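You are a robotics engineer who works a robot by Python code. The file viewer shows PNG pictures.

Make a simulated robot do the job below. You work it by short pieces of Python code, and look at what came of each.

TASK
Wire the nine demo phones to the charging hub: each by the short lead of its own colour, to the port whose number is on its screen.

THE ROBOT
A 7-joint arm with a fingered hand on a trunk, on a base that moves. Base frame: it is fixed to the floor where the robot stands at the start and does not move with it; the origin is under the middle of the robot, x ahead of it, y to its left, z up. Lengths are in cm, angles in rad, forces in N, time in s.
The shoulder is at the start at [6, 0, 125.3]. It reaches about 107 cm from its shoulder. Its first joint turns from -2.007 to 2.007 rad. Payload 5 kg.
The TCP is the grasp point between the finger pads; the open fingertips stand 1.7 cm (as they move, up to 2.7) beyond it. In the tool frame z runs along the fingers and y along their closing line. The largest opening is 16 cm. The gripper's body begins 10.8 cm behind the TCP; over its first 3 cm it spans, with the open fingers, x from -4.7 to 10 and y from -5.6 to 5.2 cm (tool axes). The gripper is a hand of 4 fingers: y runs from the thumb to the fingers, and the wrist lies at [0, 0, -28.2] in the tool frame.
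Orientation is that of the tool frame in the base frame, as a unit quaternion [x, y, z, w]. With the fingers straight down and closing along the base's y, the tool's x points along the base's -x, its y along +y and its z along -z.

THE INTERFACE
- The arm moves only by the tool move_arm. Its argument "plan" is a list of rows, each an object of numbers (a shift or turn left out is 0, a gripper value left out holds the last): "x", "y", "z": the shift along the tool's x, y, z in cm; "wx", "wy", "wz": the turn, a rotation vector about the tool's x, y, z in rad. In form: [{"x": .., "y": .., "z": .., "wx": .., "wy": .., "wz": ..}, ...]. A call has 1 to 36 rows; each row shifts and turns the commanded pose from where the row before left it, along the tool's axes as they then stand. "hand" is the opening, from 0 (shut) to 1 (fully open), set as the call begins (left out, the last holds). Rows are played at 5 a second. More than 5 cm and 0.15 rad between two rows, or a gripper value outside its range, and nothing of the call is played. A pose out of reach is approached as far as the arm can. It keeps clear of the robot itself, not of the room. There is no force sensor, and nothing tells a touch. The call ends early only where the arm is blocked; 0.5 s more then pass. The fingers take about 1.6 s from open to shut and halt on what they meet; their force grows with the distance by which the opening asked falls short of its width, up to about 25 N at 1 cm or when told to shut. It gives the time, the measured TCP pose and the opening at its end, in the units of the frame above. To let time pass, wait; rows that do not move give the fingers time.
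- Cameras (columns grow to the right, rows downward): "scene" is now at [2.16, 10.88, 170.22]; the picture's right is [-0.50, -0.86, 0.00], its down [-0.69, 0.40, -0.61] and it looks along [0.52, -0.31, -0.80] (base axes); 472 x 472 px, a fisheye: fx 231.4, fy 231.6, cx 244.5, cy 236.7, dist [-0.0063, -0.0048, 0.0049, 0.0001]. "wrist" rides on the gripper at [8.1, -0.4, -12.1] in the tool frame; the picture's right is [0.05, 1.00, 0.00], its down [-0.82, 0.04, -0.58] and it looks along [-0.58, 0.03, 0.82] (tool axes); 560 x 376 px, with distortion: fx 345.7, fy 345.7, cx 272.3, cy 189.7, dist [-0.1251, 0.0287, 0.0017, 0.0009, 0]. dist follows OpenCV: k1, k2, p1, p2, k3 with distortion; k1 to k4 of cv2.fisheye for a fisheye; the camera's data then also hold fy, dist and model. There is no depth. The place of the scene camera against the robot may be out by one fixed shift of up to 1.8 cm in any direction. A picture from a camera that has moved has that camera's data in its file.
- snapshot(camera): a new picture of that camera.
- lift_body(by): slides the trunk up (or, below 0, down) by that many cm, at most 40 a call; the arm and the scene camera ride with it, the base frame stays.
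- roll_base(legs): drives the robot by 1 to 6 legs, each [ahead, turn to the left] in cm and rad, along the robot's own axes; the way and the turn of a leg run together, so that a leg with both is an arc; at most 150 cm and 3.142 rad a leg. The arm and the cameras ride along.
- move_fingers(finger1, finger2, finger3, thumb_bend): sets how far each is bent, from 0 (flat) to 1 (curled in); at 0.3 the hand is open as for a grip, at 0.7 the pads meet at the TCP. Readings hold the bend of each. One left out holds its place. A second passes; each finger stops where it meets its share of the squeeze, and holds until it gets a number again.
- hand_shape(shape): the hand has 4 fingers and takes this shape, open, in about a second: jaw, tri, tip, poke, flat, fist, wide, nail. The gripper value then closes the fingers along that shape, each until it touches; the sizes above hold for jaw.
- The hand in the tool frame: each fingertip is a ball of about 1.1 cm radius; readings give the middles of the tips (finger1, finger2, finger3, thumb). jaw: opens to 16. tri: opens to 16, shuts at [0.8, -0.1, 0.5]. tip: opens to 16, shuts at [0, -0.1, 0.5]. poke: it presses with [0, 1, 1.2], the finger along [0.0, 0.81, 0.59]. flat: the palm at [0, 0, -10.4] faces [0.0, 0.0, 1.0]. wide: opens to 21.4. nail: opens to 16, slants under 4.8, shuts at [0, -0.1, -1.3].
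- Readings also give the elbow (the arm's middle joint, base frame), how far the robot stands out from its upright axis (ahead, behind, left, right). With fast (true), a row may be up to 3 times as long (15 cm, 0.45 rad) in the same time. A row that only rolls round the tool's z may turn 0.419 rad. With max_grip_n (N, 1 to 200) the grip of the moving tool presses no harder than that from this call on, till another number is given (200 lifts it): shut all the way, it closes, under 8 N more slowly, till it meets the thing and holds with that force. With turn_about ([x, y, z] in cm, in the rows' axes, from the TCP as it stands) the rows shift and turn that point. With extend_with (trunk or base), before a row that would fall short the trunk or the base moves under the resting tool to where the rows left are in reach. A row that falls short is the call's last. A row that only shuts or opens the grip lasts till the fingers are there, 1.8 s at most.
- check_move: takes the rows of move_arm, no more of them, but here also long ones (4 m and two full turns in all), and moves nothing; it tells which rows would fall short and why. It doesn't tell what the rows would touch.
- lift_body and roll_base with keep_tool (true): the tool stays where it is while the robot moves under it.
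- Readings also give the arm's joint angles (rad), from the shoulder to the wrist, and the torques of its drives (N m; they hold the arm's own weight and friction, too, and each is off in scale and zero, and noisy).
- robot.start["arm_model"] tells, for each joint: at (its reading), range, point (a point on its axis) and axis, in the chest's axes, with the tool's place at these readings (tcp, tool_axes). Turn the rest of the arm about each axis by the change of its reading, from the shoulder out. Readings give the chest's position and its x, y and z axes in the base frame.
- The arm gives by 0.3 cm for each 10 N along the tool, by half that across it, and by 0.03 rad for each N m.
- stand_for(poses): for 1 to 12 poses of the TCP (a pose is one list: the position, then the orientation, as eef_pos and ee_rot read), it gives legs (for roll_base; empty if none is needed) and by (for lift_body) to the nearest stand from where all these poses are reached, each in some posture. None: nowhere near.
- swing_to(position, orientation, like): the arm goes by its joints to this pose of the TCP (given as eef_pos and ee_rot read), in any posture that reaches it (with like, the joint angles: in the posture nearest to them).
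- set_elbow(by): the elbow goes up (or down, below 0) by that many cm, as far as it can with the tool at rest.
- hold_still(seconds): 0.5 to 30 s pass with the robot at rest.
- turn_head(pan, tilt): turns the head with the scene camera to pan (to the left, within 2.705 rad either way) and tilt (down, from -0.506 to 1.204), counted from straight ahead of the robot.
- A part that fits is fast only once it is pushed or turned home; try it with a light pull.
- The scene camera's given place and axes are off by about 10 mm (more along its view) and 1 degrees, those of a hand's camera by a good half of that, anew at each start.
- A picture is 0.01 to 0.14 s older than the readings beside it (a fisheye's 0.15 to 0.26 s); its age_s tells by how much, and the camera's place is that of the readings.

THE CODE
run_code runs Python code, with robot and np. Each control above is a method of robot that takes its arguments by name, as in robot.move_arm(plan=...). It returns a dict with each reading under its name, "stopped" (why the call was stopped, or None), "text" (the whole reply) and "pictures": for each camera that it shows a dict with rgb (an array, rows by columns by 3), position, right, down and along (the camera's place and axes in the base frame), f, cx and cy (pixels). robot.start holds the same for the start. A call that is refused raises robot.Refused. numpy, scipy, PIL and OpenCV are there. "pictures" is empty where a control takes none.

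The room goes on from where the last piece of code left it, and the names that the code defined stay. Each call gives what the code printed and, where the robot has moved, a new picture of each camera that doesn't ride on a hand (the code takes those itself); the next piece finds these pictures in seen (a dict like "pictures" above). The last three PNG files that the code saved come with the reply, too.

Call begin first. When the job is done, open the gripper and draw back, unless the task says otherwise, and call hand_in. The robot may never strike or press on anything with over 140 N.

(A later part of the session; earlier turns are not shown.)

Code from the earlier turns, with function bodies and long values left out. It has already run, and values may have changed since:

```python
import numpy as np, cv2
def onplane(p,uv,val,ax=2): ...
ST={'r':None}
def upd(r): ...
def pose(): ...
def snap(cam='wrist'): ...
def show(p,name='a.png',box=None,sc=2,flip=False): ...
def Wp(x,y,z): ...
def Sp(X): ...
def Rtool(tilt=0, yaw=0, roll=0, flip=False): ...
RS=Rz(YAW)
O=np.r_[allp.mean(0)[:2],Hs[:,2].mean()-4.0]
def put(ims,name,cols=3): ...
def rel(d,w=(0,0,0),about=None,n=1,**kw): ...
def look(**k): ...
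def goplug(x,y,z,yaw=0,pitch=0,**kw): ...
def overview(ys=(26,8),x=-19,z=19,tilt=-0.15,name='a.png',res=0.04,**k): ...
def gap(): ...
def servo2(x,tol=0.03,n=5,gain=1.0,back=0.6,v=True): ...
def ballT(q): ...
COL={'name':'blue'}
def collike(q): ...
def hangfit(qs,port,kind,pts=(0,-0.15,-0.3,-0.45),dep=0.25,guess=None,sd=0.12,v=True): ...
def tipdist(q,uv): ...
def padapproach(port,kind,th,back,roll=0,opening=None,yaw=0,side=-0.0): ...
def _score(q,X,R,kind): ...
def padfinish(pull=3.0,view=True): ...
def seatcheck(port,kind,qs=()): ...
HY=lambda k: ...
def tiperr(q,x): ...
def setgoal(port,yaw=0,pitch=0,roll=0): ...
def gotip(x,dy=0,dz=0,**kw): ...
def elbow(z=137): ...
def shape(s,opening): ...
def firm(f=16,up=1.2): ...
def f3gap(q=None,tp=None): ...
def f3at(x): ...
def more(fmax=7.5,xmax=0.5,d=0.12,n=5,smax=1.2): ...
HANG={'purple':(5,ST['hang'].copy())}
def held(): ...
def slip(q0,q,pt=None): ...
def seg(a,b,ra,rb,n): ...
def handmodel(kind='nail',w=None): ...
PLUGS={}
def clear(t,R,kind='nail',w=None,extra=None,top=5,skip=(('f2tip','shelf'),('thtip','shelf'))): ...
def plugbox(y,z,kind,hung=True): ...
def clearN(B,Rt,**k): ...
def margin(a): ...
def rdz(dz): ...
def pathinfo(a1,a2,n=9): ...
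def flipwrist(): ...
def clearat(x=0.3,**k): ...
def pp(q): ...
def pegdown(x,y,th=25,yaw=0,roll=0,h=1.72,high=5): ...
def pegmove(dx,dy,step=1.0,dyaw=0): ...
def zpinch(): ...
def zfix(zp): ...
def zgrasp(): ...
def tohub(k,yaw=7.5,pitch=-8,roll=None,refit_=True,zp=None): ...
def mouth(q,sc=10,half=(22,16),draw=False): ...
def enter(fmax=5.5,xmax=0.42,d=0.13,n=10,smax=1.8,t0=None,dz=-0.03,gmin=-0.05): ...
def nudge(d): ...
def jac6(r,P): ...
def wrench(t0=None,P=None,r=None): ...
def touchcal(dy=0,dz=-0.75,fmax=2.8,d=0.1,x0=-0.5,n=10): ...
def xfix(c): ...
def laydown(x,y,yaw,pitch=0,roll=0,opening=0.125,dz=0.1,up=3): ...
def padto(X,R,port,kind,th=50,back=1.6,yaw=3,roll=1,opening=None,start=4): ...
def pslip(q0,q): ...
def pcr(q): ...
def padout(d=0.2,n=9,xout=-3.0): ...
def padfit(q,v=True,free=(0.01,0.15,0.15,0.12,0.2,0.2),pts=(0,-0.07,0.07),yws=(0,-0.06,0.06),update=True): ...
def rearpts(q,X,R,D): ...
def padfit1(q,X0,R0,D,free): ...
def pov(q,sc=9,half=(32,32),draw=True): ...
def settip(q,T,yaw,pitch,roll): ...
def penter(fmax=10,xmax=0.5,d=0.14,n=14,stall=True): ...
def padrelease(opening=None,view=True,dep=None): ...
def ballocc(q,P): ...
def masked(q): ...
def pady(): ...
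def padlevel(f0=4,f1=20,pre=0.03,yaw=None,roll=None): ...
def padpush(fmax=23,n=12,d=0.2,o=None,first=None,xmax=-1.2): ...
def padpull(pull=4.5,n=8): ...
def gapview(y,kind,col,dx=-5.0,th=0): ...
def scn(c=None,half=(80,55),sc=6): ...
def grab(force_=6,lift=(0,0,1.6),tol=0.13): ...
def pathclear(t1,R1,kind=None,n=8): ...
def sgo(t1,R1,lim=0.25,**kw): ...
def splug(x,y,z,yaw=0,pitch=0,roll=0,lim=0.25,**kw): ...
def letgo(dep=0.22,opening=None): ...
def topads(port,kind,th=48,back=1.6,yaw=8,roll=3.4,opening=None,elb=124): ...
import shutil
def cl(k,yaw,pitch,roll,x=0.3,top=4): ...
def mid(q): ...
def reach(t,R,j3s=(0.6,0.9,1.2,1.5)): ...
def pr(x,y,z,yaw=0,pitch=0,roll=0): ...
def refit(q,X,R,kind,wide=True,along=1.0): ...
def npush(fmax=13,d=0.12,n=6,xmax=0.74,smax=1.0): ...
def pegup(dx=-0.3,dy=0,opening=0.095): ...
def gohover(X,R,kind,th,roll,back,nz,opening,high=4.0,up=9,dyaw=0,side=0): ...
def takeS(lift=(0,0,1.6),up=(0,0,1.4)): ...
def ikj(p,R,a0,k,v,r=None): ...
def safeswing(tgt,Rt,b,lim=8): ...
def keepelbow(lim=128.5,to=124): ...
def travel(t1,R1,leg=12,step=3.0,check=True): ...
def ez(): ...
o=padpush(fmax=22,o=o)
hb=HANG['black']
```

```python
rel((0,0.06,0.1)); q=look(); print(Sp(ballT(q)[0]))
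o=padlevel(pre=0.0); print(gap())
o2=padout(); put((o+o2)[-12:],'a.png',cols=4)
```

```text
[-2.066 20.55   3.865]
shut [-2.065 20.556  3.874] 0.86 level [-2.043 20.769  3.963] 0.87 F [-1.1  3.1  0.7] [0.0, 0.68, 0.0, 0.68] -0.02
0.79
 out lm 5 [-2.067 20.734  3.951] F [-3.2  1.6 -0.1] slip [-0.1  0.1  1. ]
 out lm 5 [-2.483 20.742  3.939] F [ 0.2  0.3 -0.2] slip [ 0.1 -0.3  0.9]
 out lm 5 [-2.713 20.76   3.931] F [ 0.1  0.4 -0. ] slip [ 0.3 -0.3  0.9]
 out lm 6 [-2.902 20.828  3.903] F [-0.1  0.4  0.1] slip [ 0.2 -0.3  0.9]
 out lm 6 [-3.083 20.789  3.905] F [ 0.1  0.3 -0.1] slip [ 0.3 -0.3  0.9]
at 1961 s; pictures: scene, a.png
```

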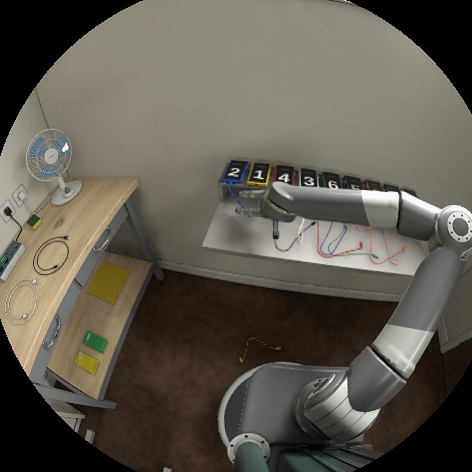

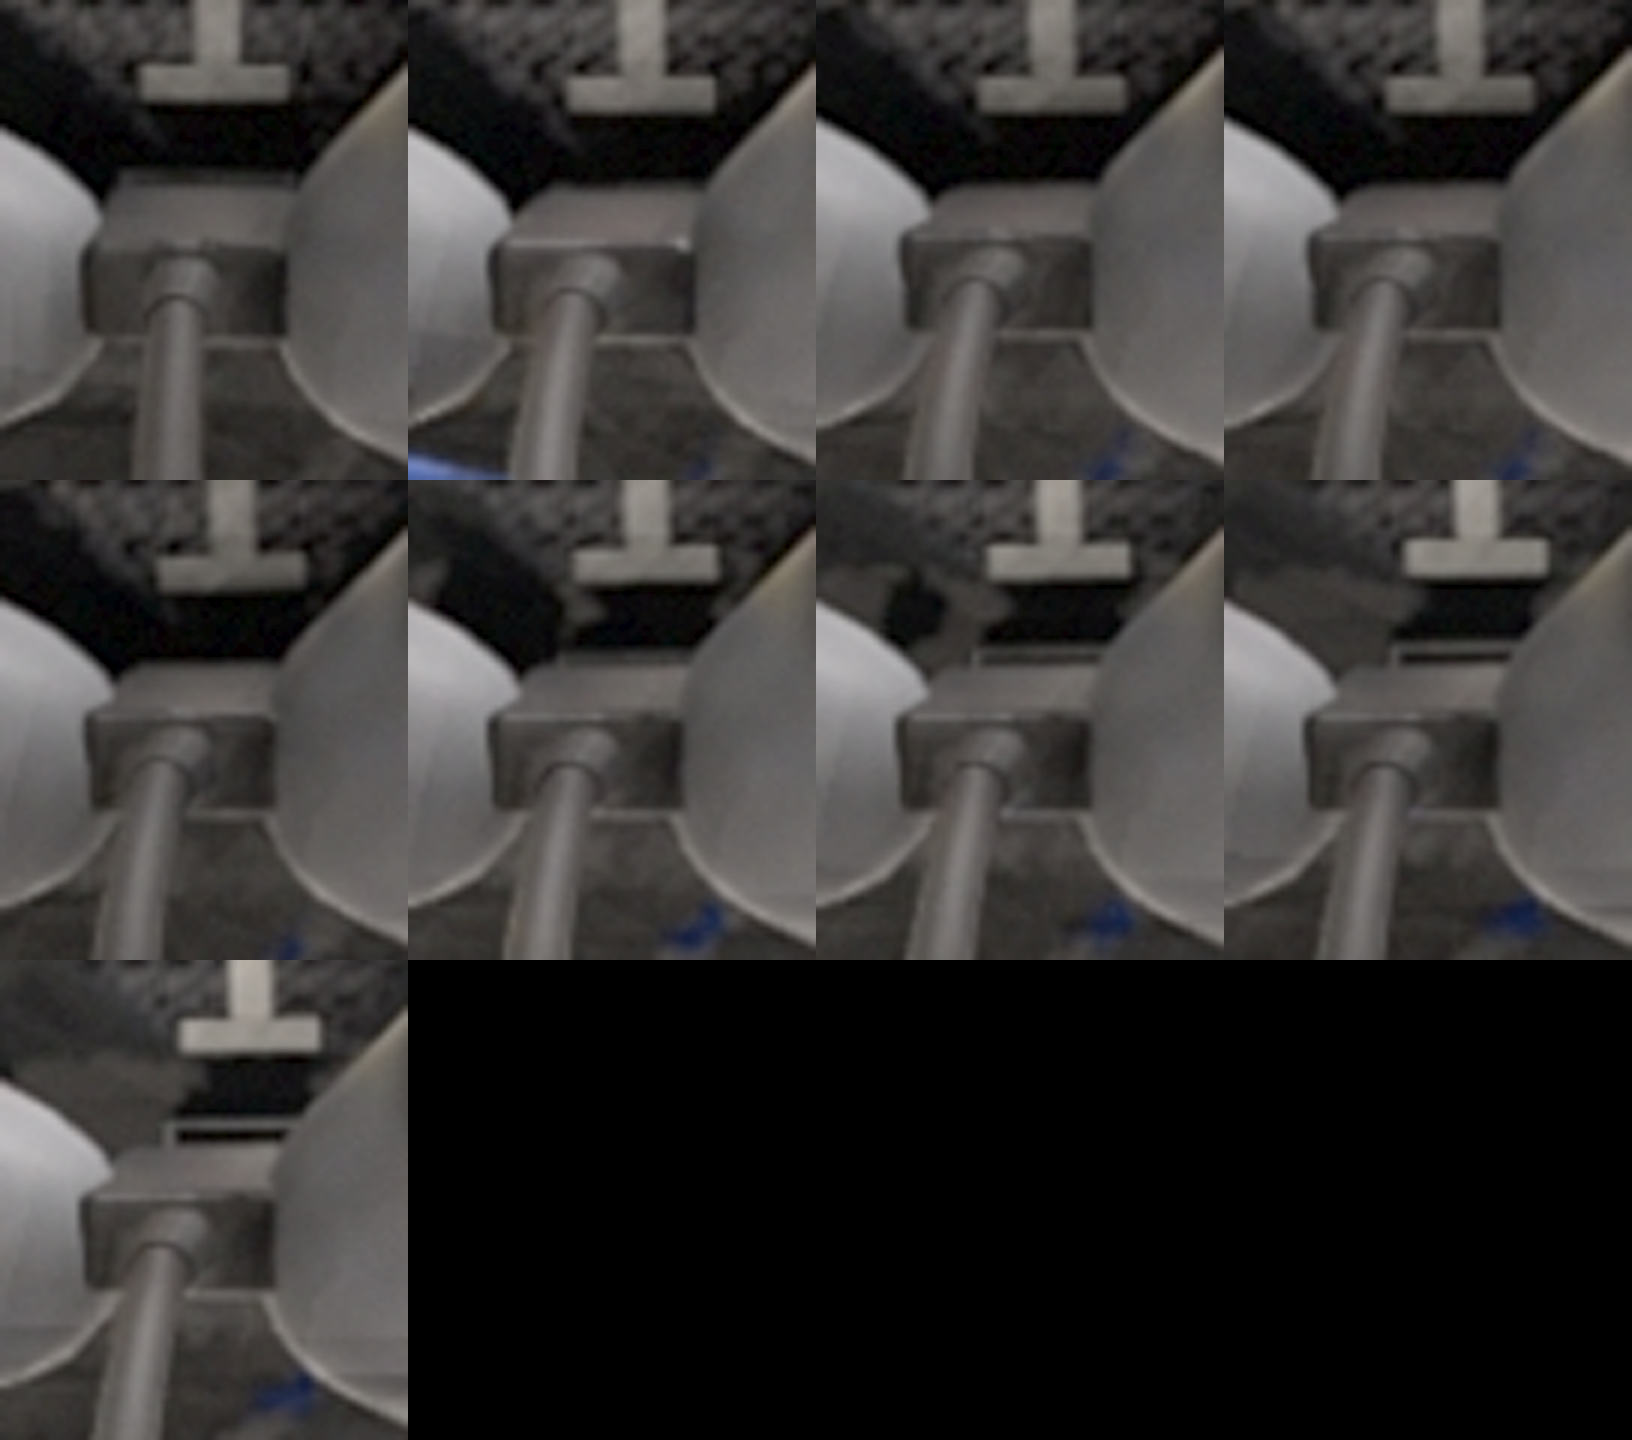

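```python
G=ST['G']; settip(G['log'][0][2],(0.41,HY(1),4.03),-0.5,-1,0); q=look(); put([pov(q),pov(q,draw=False)],'c.png')
o=[]
goplug(-5,21.5,5.5,0,0,step=1.5); splug(-10,24,11,0,0,step=2.5); splug(-12,33,20,0,0,step=2.5); o.append(scn(Wp(-12,18,8),(60,60),5))
upd(robot.lift_body(by=12.0)); o.append(scn(Wp(-12,18,12),(60,60),5))
upd(robot.lift_body(by=14.0)); upd(robot.hold_still(seconds=1)); o.append(scn(Wp(-12,18,18),(60,60),5)); put(o,'a.png')
q=look(); print(pslip(G['log'][-1][2],q),gap(),ST['r']['joint angles'],Sp(pose()[0]))
```

```text
settip in tool [-1.136 -0.012  1.585] tilt 44.8 yaw -3.7 roll -3.5
[ 6.506 -1.535  0.334] 0.86 [0.557, 0.731, 1.756, 1.944, -1.955, 1.492, -0.428] [-13.835  32.813  46.071]
at 1972 s; pictures: scene, c.png, a.png
```

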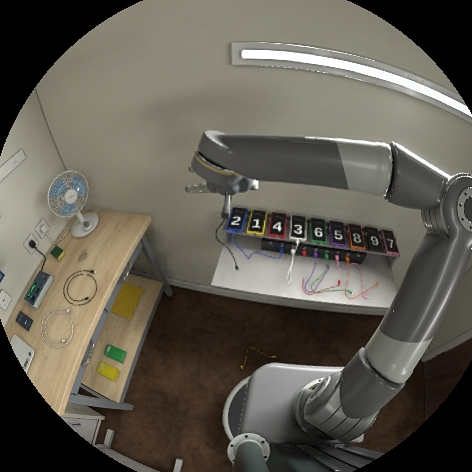

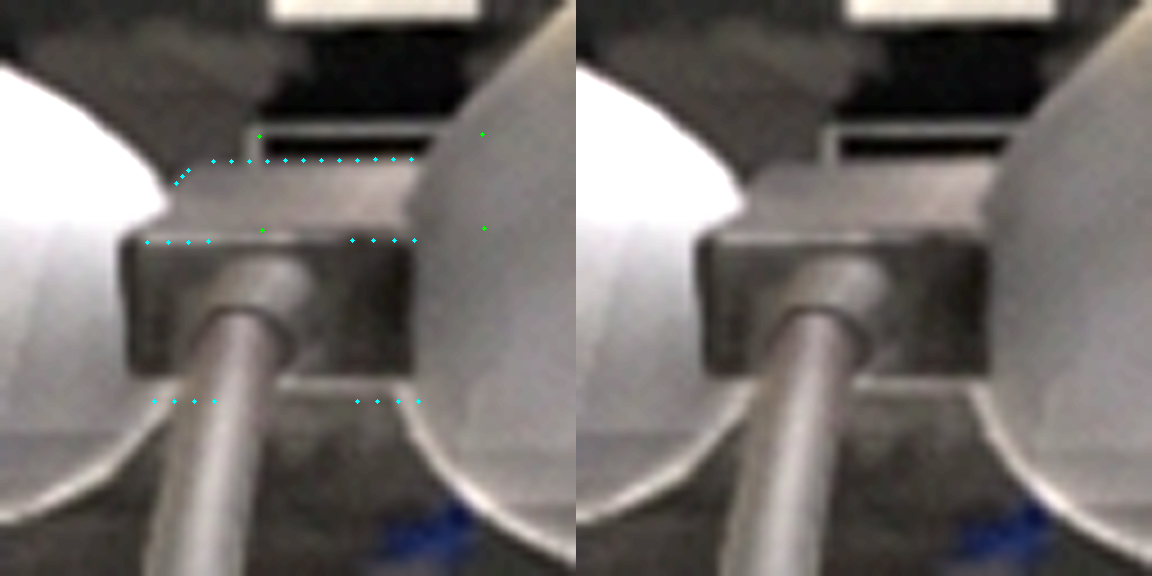

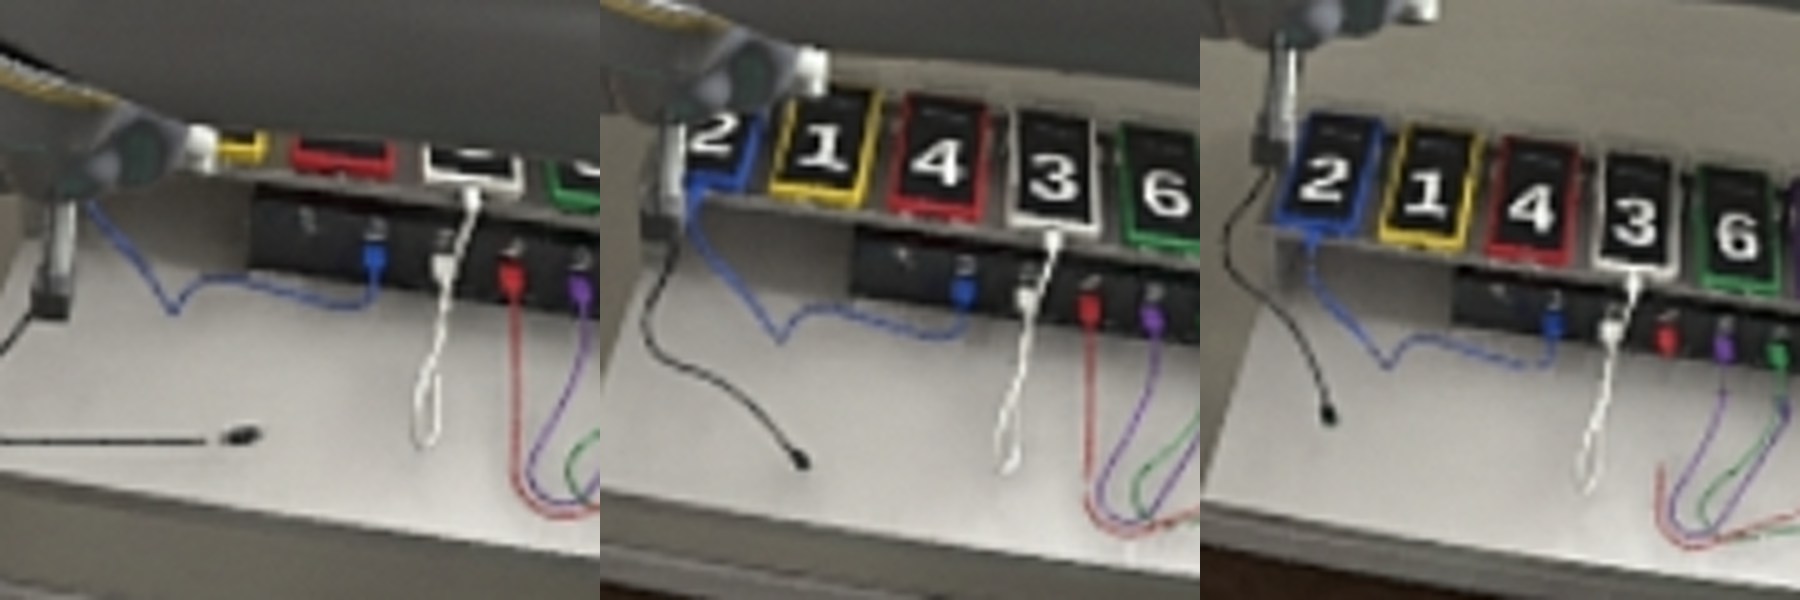

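```python
o=[pov(q)]
travel(*pr(-11,10,51,0,-8),leg=10,step=2.0)
travel(*pr(-3,-34,47,0,-12),leg=10,step=2.0); upd(robot.hold_still(seconds=2)); print(ST['r']['joint angles'])
q=look(); o.append(pov(q)); put(o,'c.png')
upd(robot.lift_body(by=-7.0)); upd(robot.hold_still(seconds=1)); put([scn(Wp(-10,-30,5),(45,40),8)],'a.png')
```

```text
[1.585, 1.573, 2.107, 1.684, -1.901, 1.311, -1.854]
at 1990 s; pictures: scene, c.png, a.png
```

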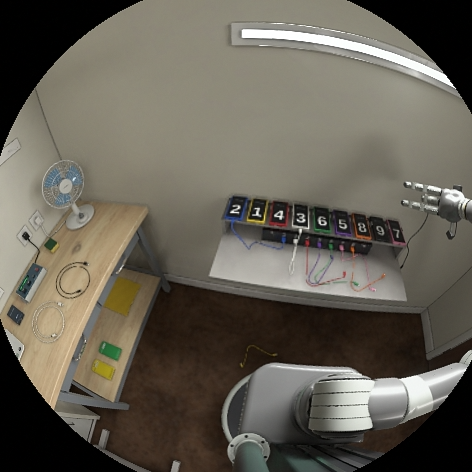

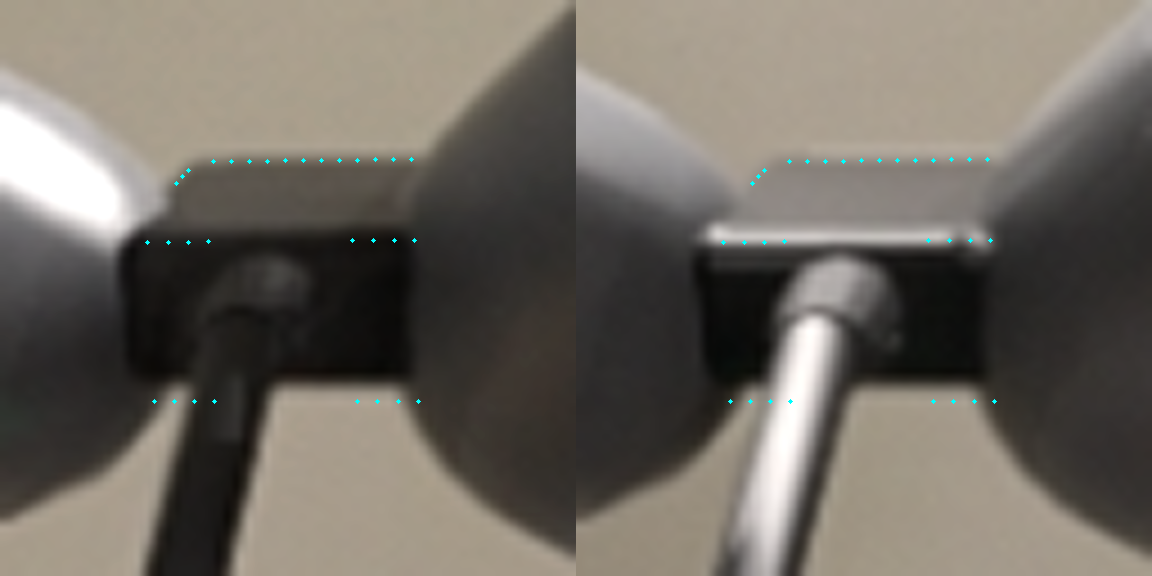

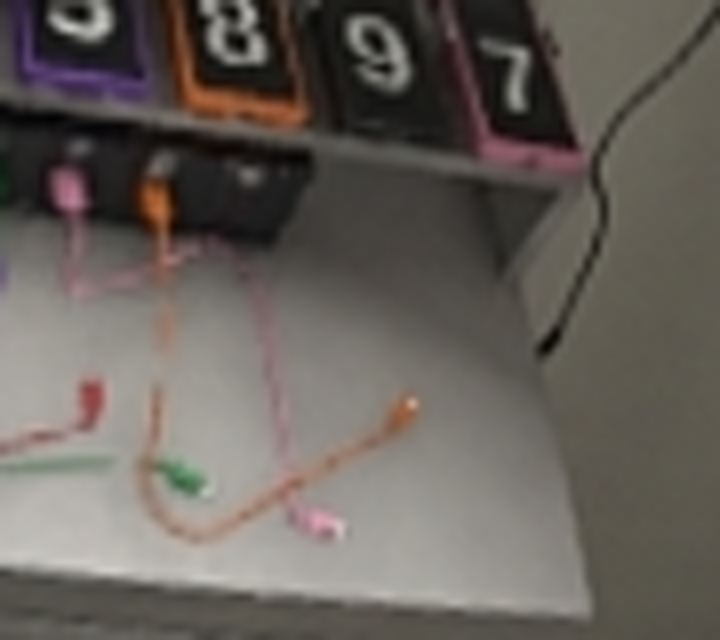

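```python
o=[]
splug(-3,-32.5,36,0,-12,step=1.2); o.append(scn(Wp(-10,-28,3),(45,36),6))
splug(-6,-32,32,0,-10,step=1.5); o.append(scn(Wp(-10,-28,3),(45,36),6))
upd(robot.lift_body(by=-9.0)); o.append(scn(Wp(-10,-28,3),(45,36),6))
splug(-6,-28,20,0,-5,step=1.5)
upd(robot.lift_body(by=float(ST['chest0']-ST['r']['chest position'][2]))); o.append(scn(Wp(-10,-28,3),(45,36),6)); print(Sp(pose()[0]))
splug(-5,-21.5,7.5,0,0,step=2); elbow(124); o.append(scn(Wp(-10,-28,3),(45,36),6))
put(o,'a.png'); q=look(); print(q['nlm'],ST['r']['joint angles'],ST['r']['chest position']); show(q,'b.png',flip=True); put([pov(q)],'c.png')
```

```text
[ -7.944 -28.182  10.491]
9 [1.663, 0.888, 1.461, 2.019, -1.255, 0.503, -1.396] [10.1, -8.33, 100.21]
at 2002 s; pictures: scene, a.png, b.png, c.png
```

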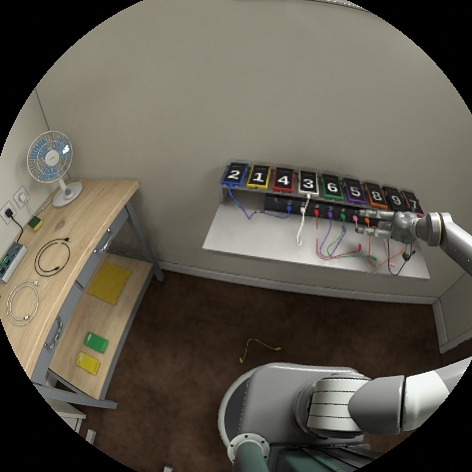

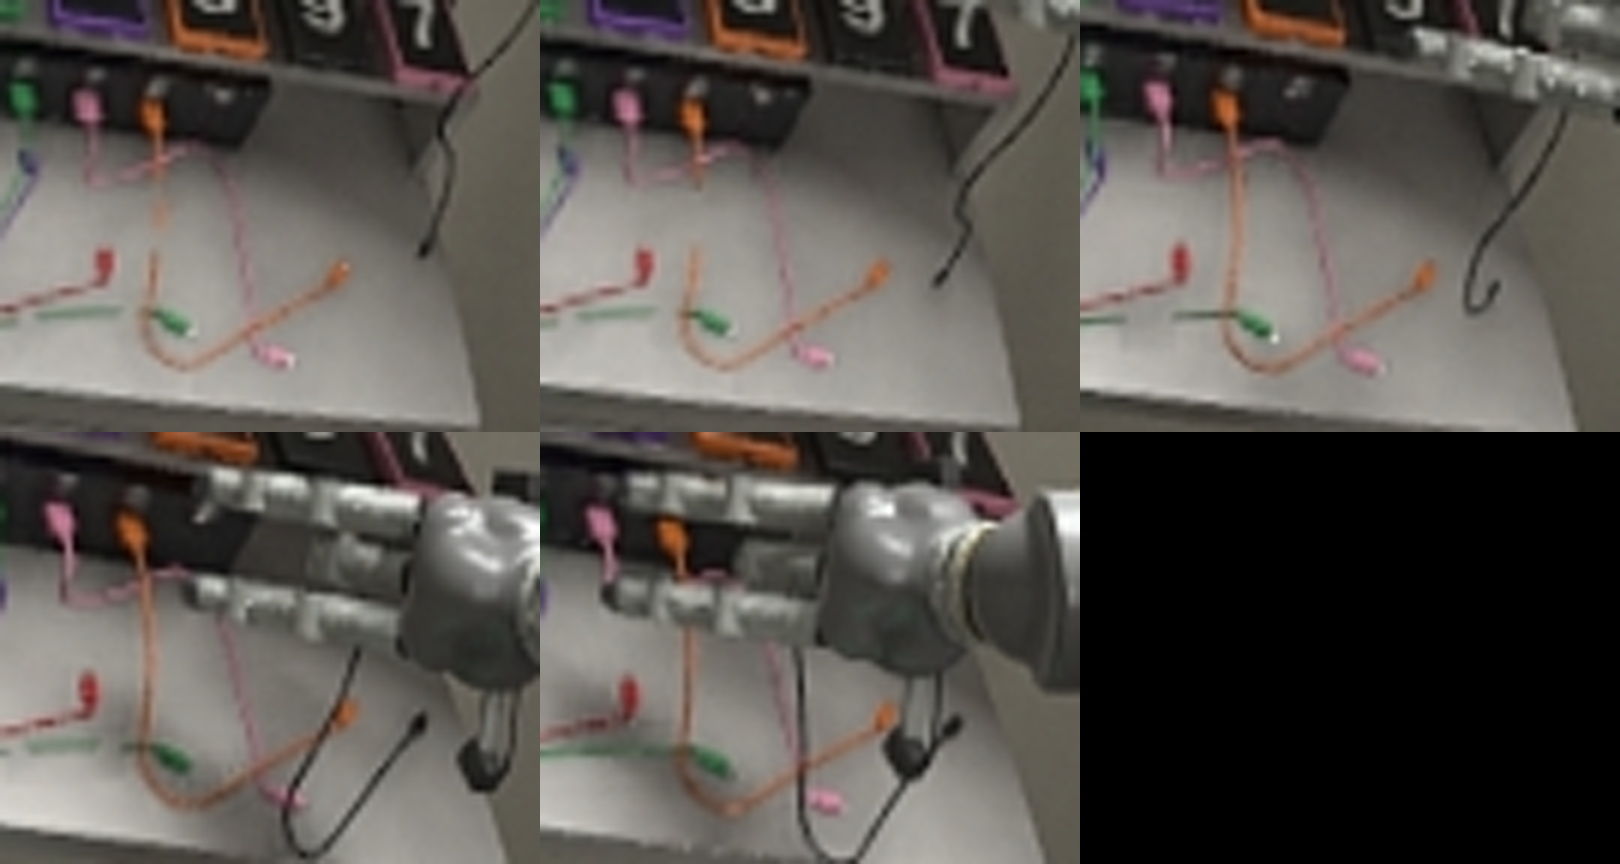

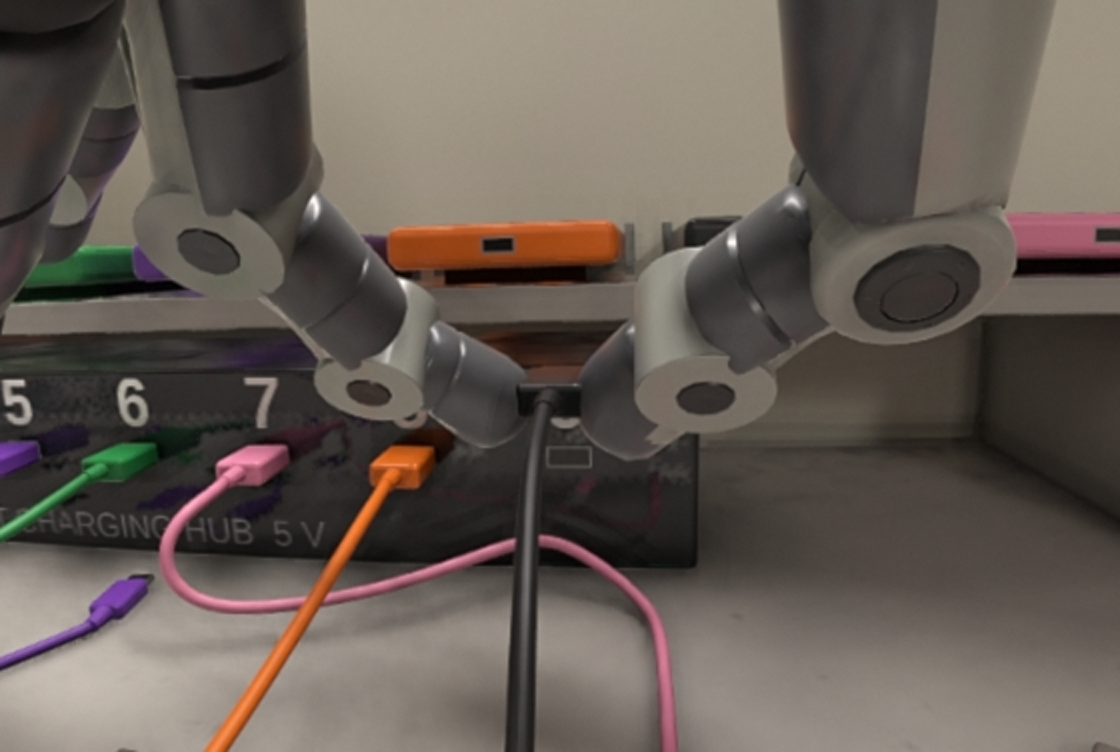

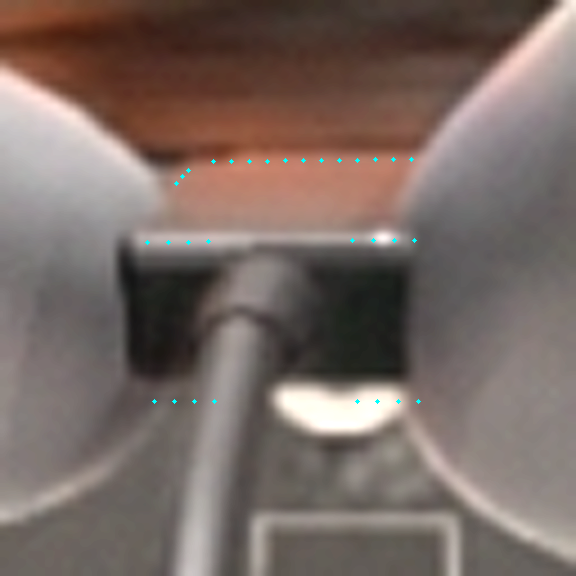

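```python
setgoal((HY(9),4.03),-0.5,-1,0); gotip(-2.5,dz=1.0); gotip(-1.1); q=servo2(-0.4,tol=0.05,n=6); print(Sp(ballT(q)[0]))
put([pov(q),pov(q,draw=False)],'c.png'); q=penter(fmax=9)
```

```text
servo 0 lm 6 tip [ -1.225 -20.801   3.872] rot [-0.2  0.1 -0. ]
  servo 1 lm 6 tip [ -0.395 -20.85    4.067] rot [-0.2  0.1 -0.2]
[ -2.873 -20.922   3.984]
 enter lm 6 tip [ -0.265 -20.843   4.055] ball -2.7422637154133116 F [ 0.3 -0.2 -0.3] slip [-0.1  0.   1. ]
 enter lm 5 tip [ -0.135 -20.838   4.068] ball -2.61213151173976 F [ 0.4  0.1 -0.9] slip [-0.1  0.1  1. ]
 enter lm 5 tip [  0.061 -20.898   3.938] ball -2.4159789721151332 F [-2.7  0.   2.5] slip [0. 0. 1.]
 enter lm 5 tip [  0.115 -20.857   3.951] ball -2.3624701858001194 F [-0.7  0.   1.5] slip [ 0. -0.  1.]
 enter lm 6 tip [  0.246 -20.842   3.948] ball -2.2309243575562427 F [2.3 0.2 0.5] slip [0.2 0.  1. ]
 enter lm 6 tip [  0.312 -20.832   3.921] ball -2.164748569579407 F [2.3 0.4 1.5] slip [ 0.2 -0.   1. ]
 enter lm 6 tip [  0.37  -20.838   3.887] ball -2.1075848978697986 F [3.9 0.6 1.7] slip [ 0.4 -0.2  0.9]
 enter lm 6 tip [  0.472 -20.844   3.851] ball -2.005714468207156 F [6.6 0.3 0.7] slip [ 0.4 -0.6  0.9]
 enter lm 6 tip [  0.525 -20.849   3.824] ball -1.9529435445574055 F [ 8.1 -0.   0.4] slip [ 0.3 -0.6  0.9]
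at 2009 s; pictures: scene, c.png, a.png
```

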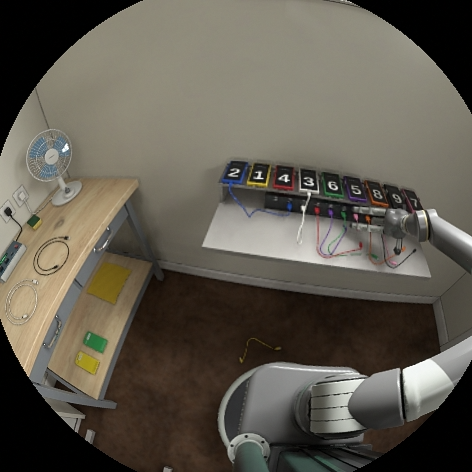

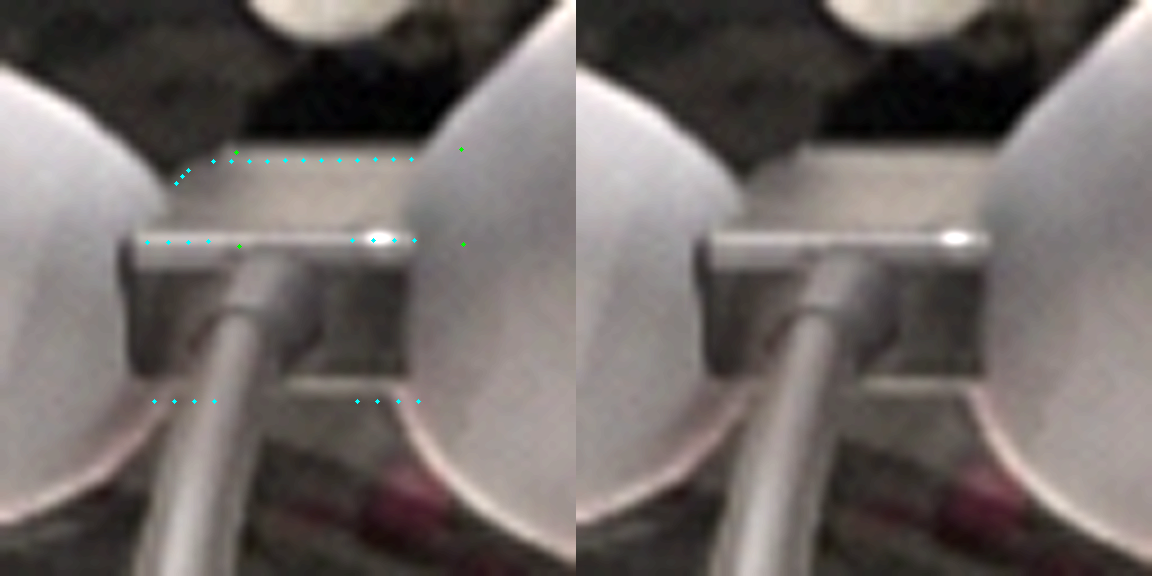

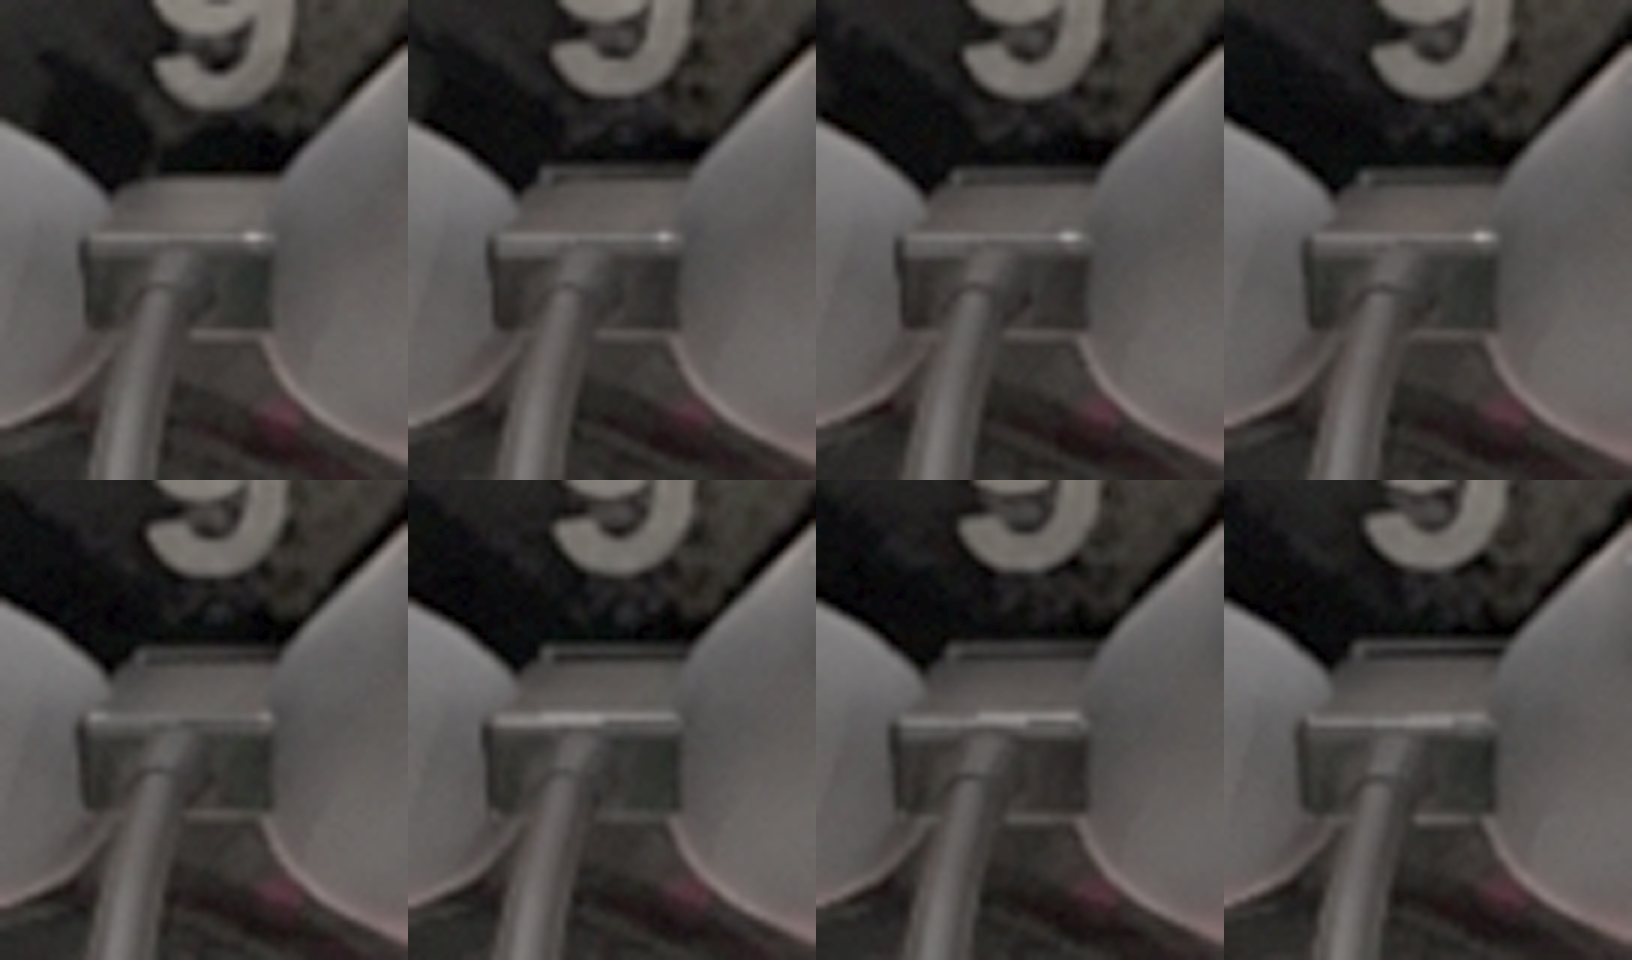

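```python
ST['G']['port']=(HY(9),3.98); rel((0,0,0.1)); look(); o=padpush(fmax=22); put(o[-8:],'a.png',cols=4)
```

```text
push lm 7 [ -1.874 -20.93    3.932] F [10.6 -0.1  1.4] slip [0.3 0.7 0.9] f3 1.37
 push lm 7 [ -1.779 -20.938   3.934] F [10.2 -0.   3.5] slip [0.5 0.6 0.9] f3 1.29
 push lm 7 [ -1.508 -20.895   3.929] F [11.8  1.3  2.5] slip [0.7 0.8 0.9] f3 1.04
 push lm 7 [ -1.502 -20.863   3.929] F [16.7  0.6  2.1] slip [-0.1  0.8  0.9] f3 1.02
 push lm 7 [ -1.51  -20.867   3.921] F [20.8  0.3  1.1] slip [-0.   0.8  0.9] f3 1.0
 push lm 6 [ -1.476 -20.871   3.927] F [24.6  0.4  3.7] slip [0.2 1.  0.9] f3 0.94
at 2012 s; pictures: scene, a.png
```

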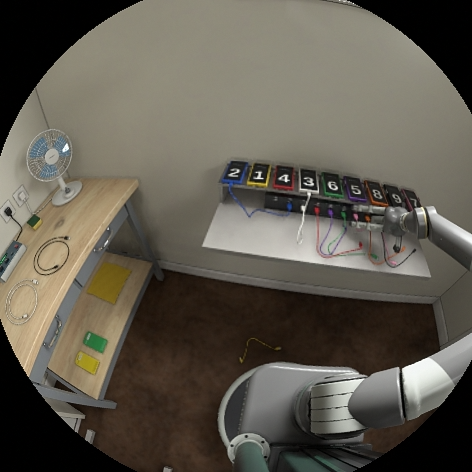

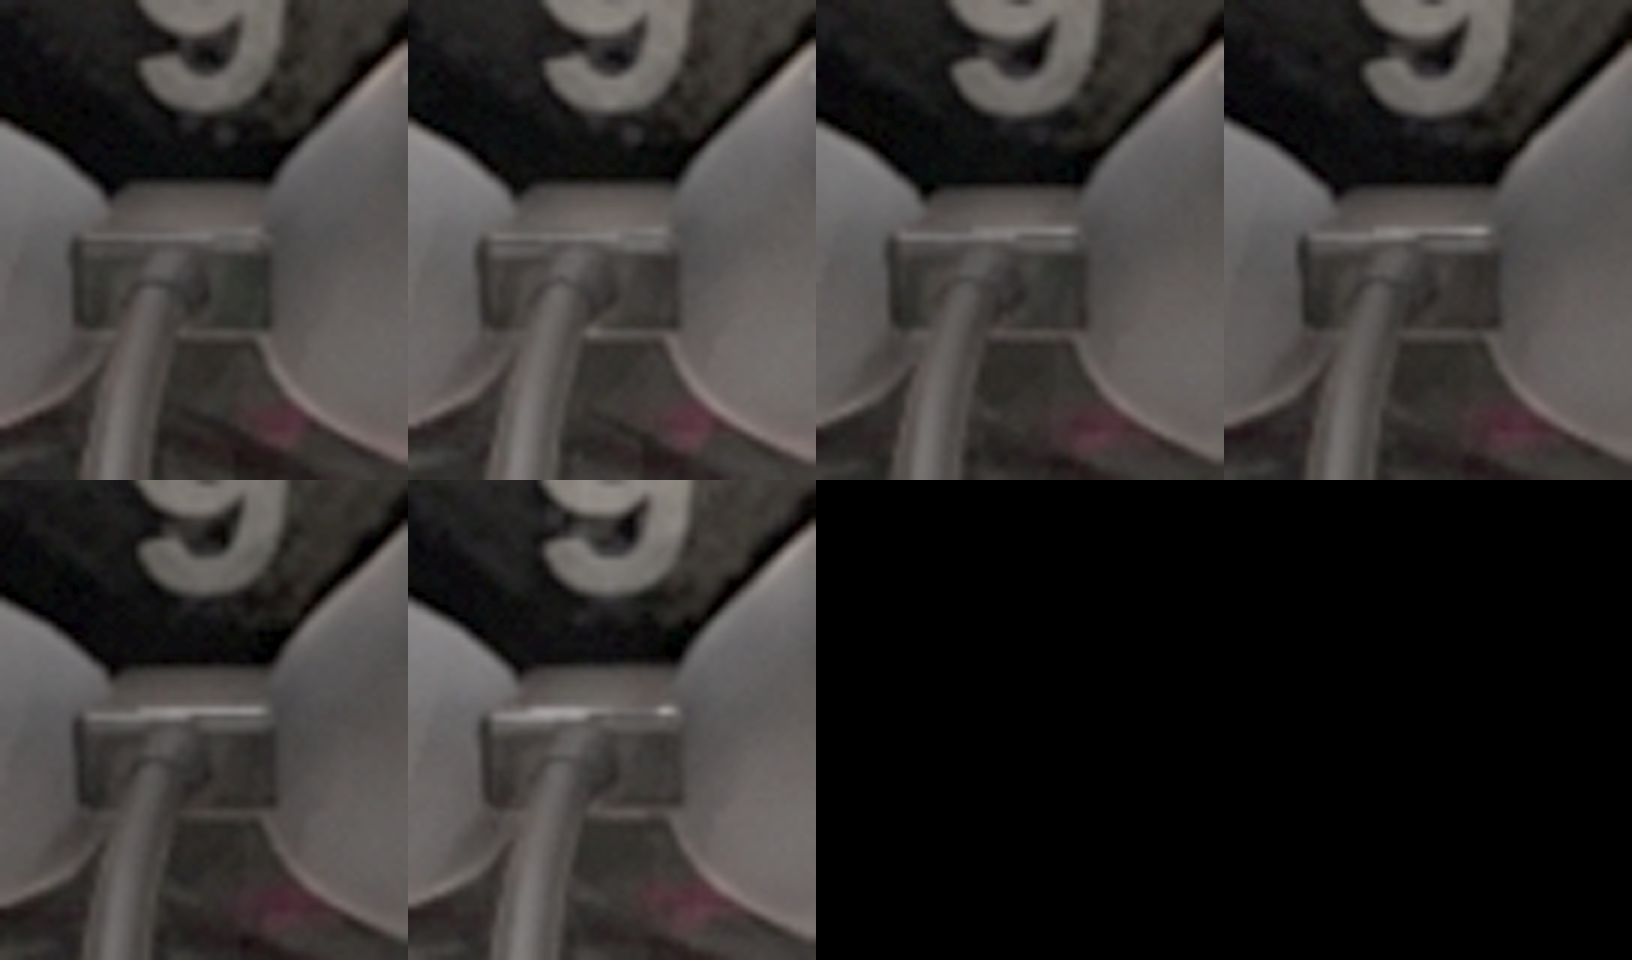

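```python
padpull(pull=3.5); padrelease(); PLUGS['H9']=plugbox(HY(9),4,'B',False); PLUGS['H9r']=((-3.4,-21.1,3.65),(-2.3,-20.5,4.3))
shutil.copy('a.png','c.png')
travel(Wp(-10,-24,17),Rtool(np.radians(10),0,0)); shape('nail',0.095)
qs=overview(ys=(-30,-12),name='a.png',res=0.04)
```

```text
back -0.7 [ -1.51  -20.841   3.915] F [10.1 -0.1  0.7]
 back -0.44 [ -1.585 -20.76    3.913] F [-1.2  2.7  0.2]
 back -0.12 [ -1.603 -20.755   3.909] F [-5.2  2.2  1.5]
hang depth 0.90 pos [ -0.008 -20.768   4.   ] yaw -5.0 pitch(down+) -2.7 roll 0.4 3.28
at 2032 s; pictures: scene, b.png, c.png, a.png
```

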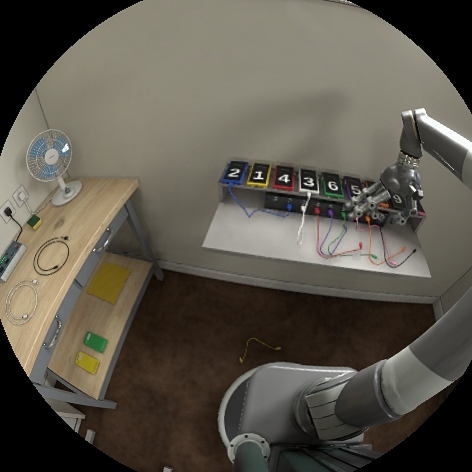

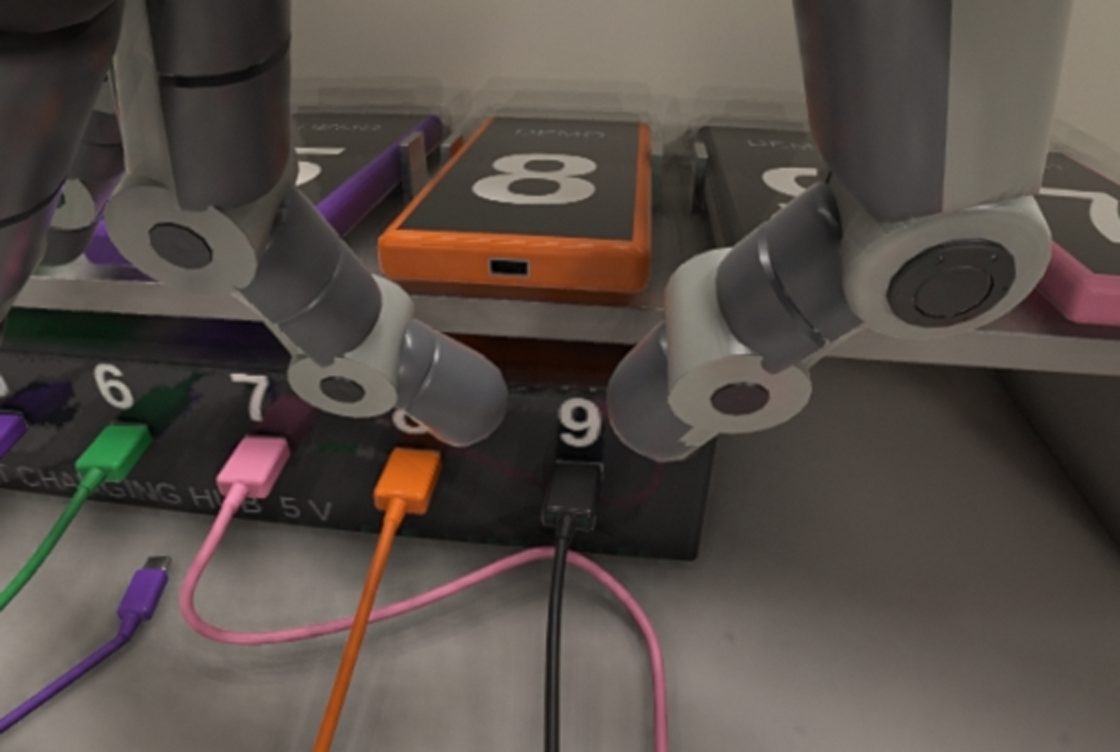

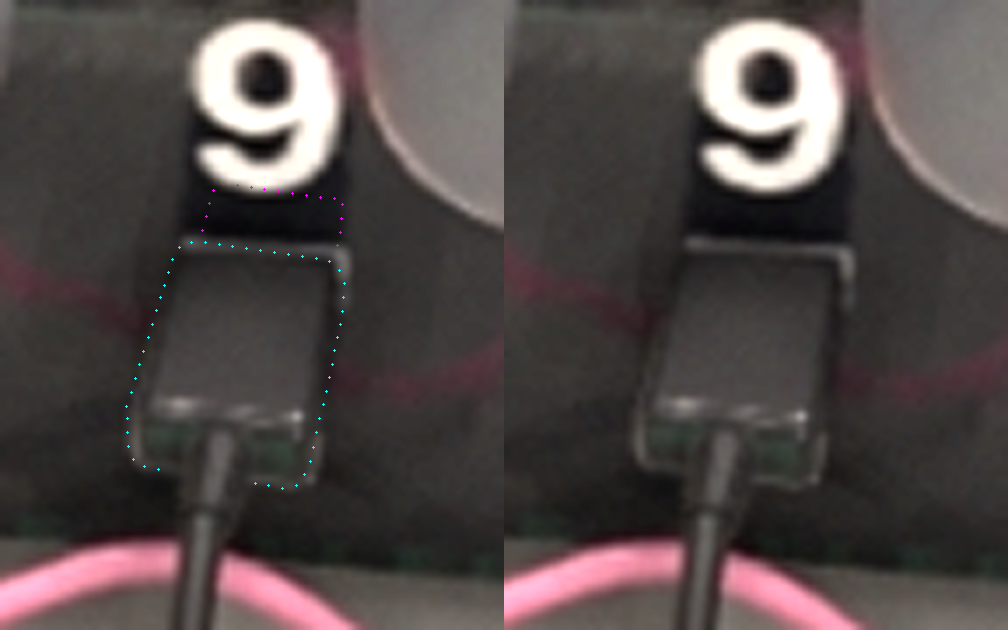

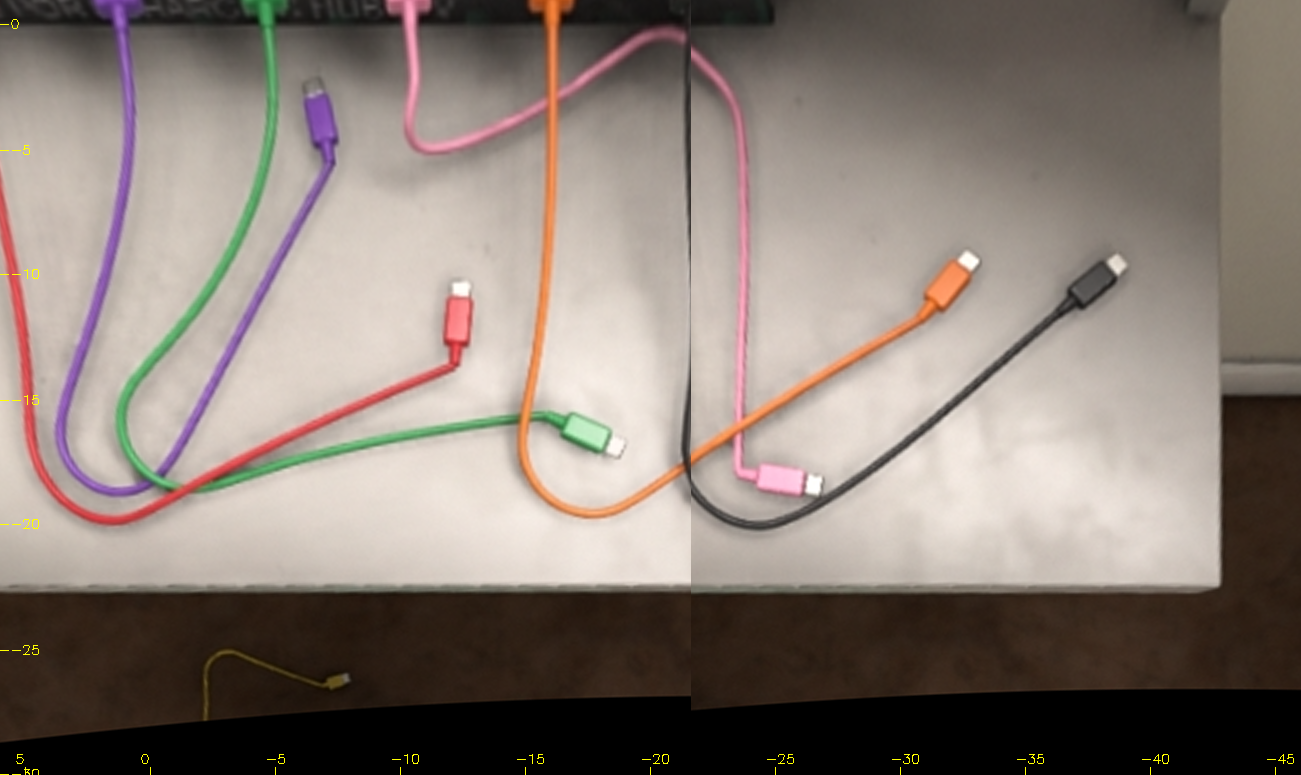

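```python
print(ST['r']['text']); print({k:v for k,v in ST['r'].items() if k not in('text','pictures')}.keys())
p=snap('scene'); print(O,RS)
show(p,'a.png',box=(200,310,340,410),sc=8)
for nm,uv in dict(small=(241,360),big=(278,348),bend=(249,338),basefront=(275,362),baseleft=(220,410)).items(): print(nm,onplane(p,uv,0.3)[0].round(1),Sp(onplane(p,uv,0.3)[0]).round(1))
print(robot.start['text'][:1500])
```

```text
clock: 2032.2
eef_pos: [60.98, -27.77, 104.12]
ee_rot: [0.059, 0.995, 0.005, -0.077]
gripper_width: 2.11
shape: nail
bend: [0.02, 0.71, 0.05, 0.55]
fingertips: [[3.04, 12.42, -1.49], [0.07, 2.15, -1.23], [-2.92, 11.84, -1.03], [-0.01, -2.35, -1.39]]
joint angles: [1.155, 0.51, 1.25, 1.515, -1.115, 1.979, -2.096]
joint torques: [0.32, -15.87, 4.89, -10.69, 0.27, 0.32, -0.16]
elbow: [26.01, -26.69, 132.69]
joints allow a turn about the tool's z of: [5.236, -0.873]
trunk travel left (down, up): [-60.3, 38.7]
robot x, y, heading: [10.16, -8.3, -0.102]
stands out: [63.6, 30.2, 34.5, 34.5]
chest position: [10.07, -8.35, 99.49]
chest axes: [[0.9949, -0.1007, -0.0001], [0.1007, 0.9949, 0.0], [0.0001, 0.0, 1.0]]
head pan, tilt: [0.15, 0.848]
dict_keys(['stopped', 'clock', 'eef_pos', 'ee_rot', 'gripper_width', 'shape', 'bend', 'fingertips', 'joint angles', 'joint torques', 'elbow', "joints allow a turn about the tool's z of", 'trunk travel left (down, up)', 'robot x, y, heading', 'stands out', 'chest position', 'chest axes', 'head pan, tilt'])
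[ 81.33  -18.144  85.029] [[ 0.993  0.121  0.   ]
 [-0.121  0.993 -0.   ]
 [-0.     0.     1.   ]]
small [43.2 11.8  0.3] [-41.5  25.1 -84.7]
big [ 51.7 -10.8   0.3] [-30.3   3.7 -84.7]
bend [58.   7.6  0.3] [-26.3  22.7 -84.7]
basefront [42.4 -9.   0.3] [-39.7   4.4 -84.7]
baseleft [10.4 22.1  0.3] [-75.3  31.4 -84.7]
clock: 0.0
eef_pos: [32.93, -38.64, 118.0]
ee_rot: [0.0, 1.0, 0.0, 0.0]
gripper_width: 15.99
shape: jaw
bend: [0.3, 0.3, 0.3, 0.3]
fingertips: [[2.99, 9.01, 0.7], [0.04, 9.01, 0.81], [-3.0, 9.0, 0.6], [-0.03, -9.17, 0.35]]
joint angles: [1.67, 0.26, 0.808, 1.909, -0.562, 1.246, -2.688]
joint torques: [0.29, -14.21, 0.96, -11.06, 0.12, 0.11, -0.14]
elbow: [7.54, -13.08, 161.99]
trunk travel left (down, up): [-86.2, 12.8]
robot x, y, heading: [0.04, 0.4, 0.0]
stands out: [39.4, 30.2, 34.5, 49.5]
chest position: [-0.09, -0.06, 125.28]
chest axes: [[1.0, 0.0, 0.0], [0.0, 1.0, 0.0001], [0.0, -0.0001, 1.0]]
head pan, tilt: [-0.529, 0.922]
at 2032 s; pictures: a.png
```

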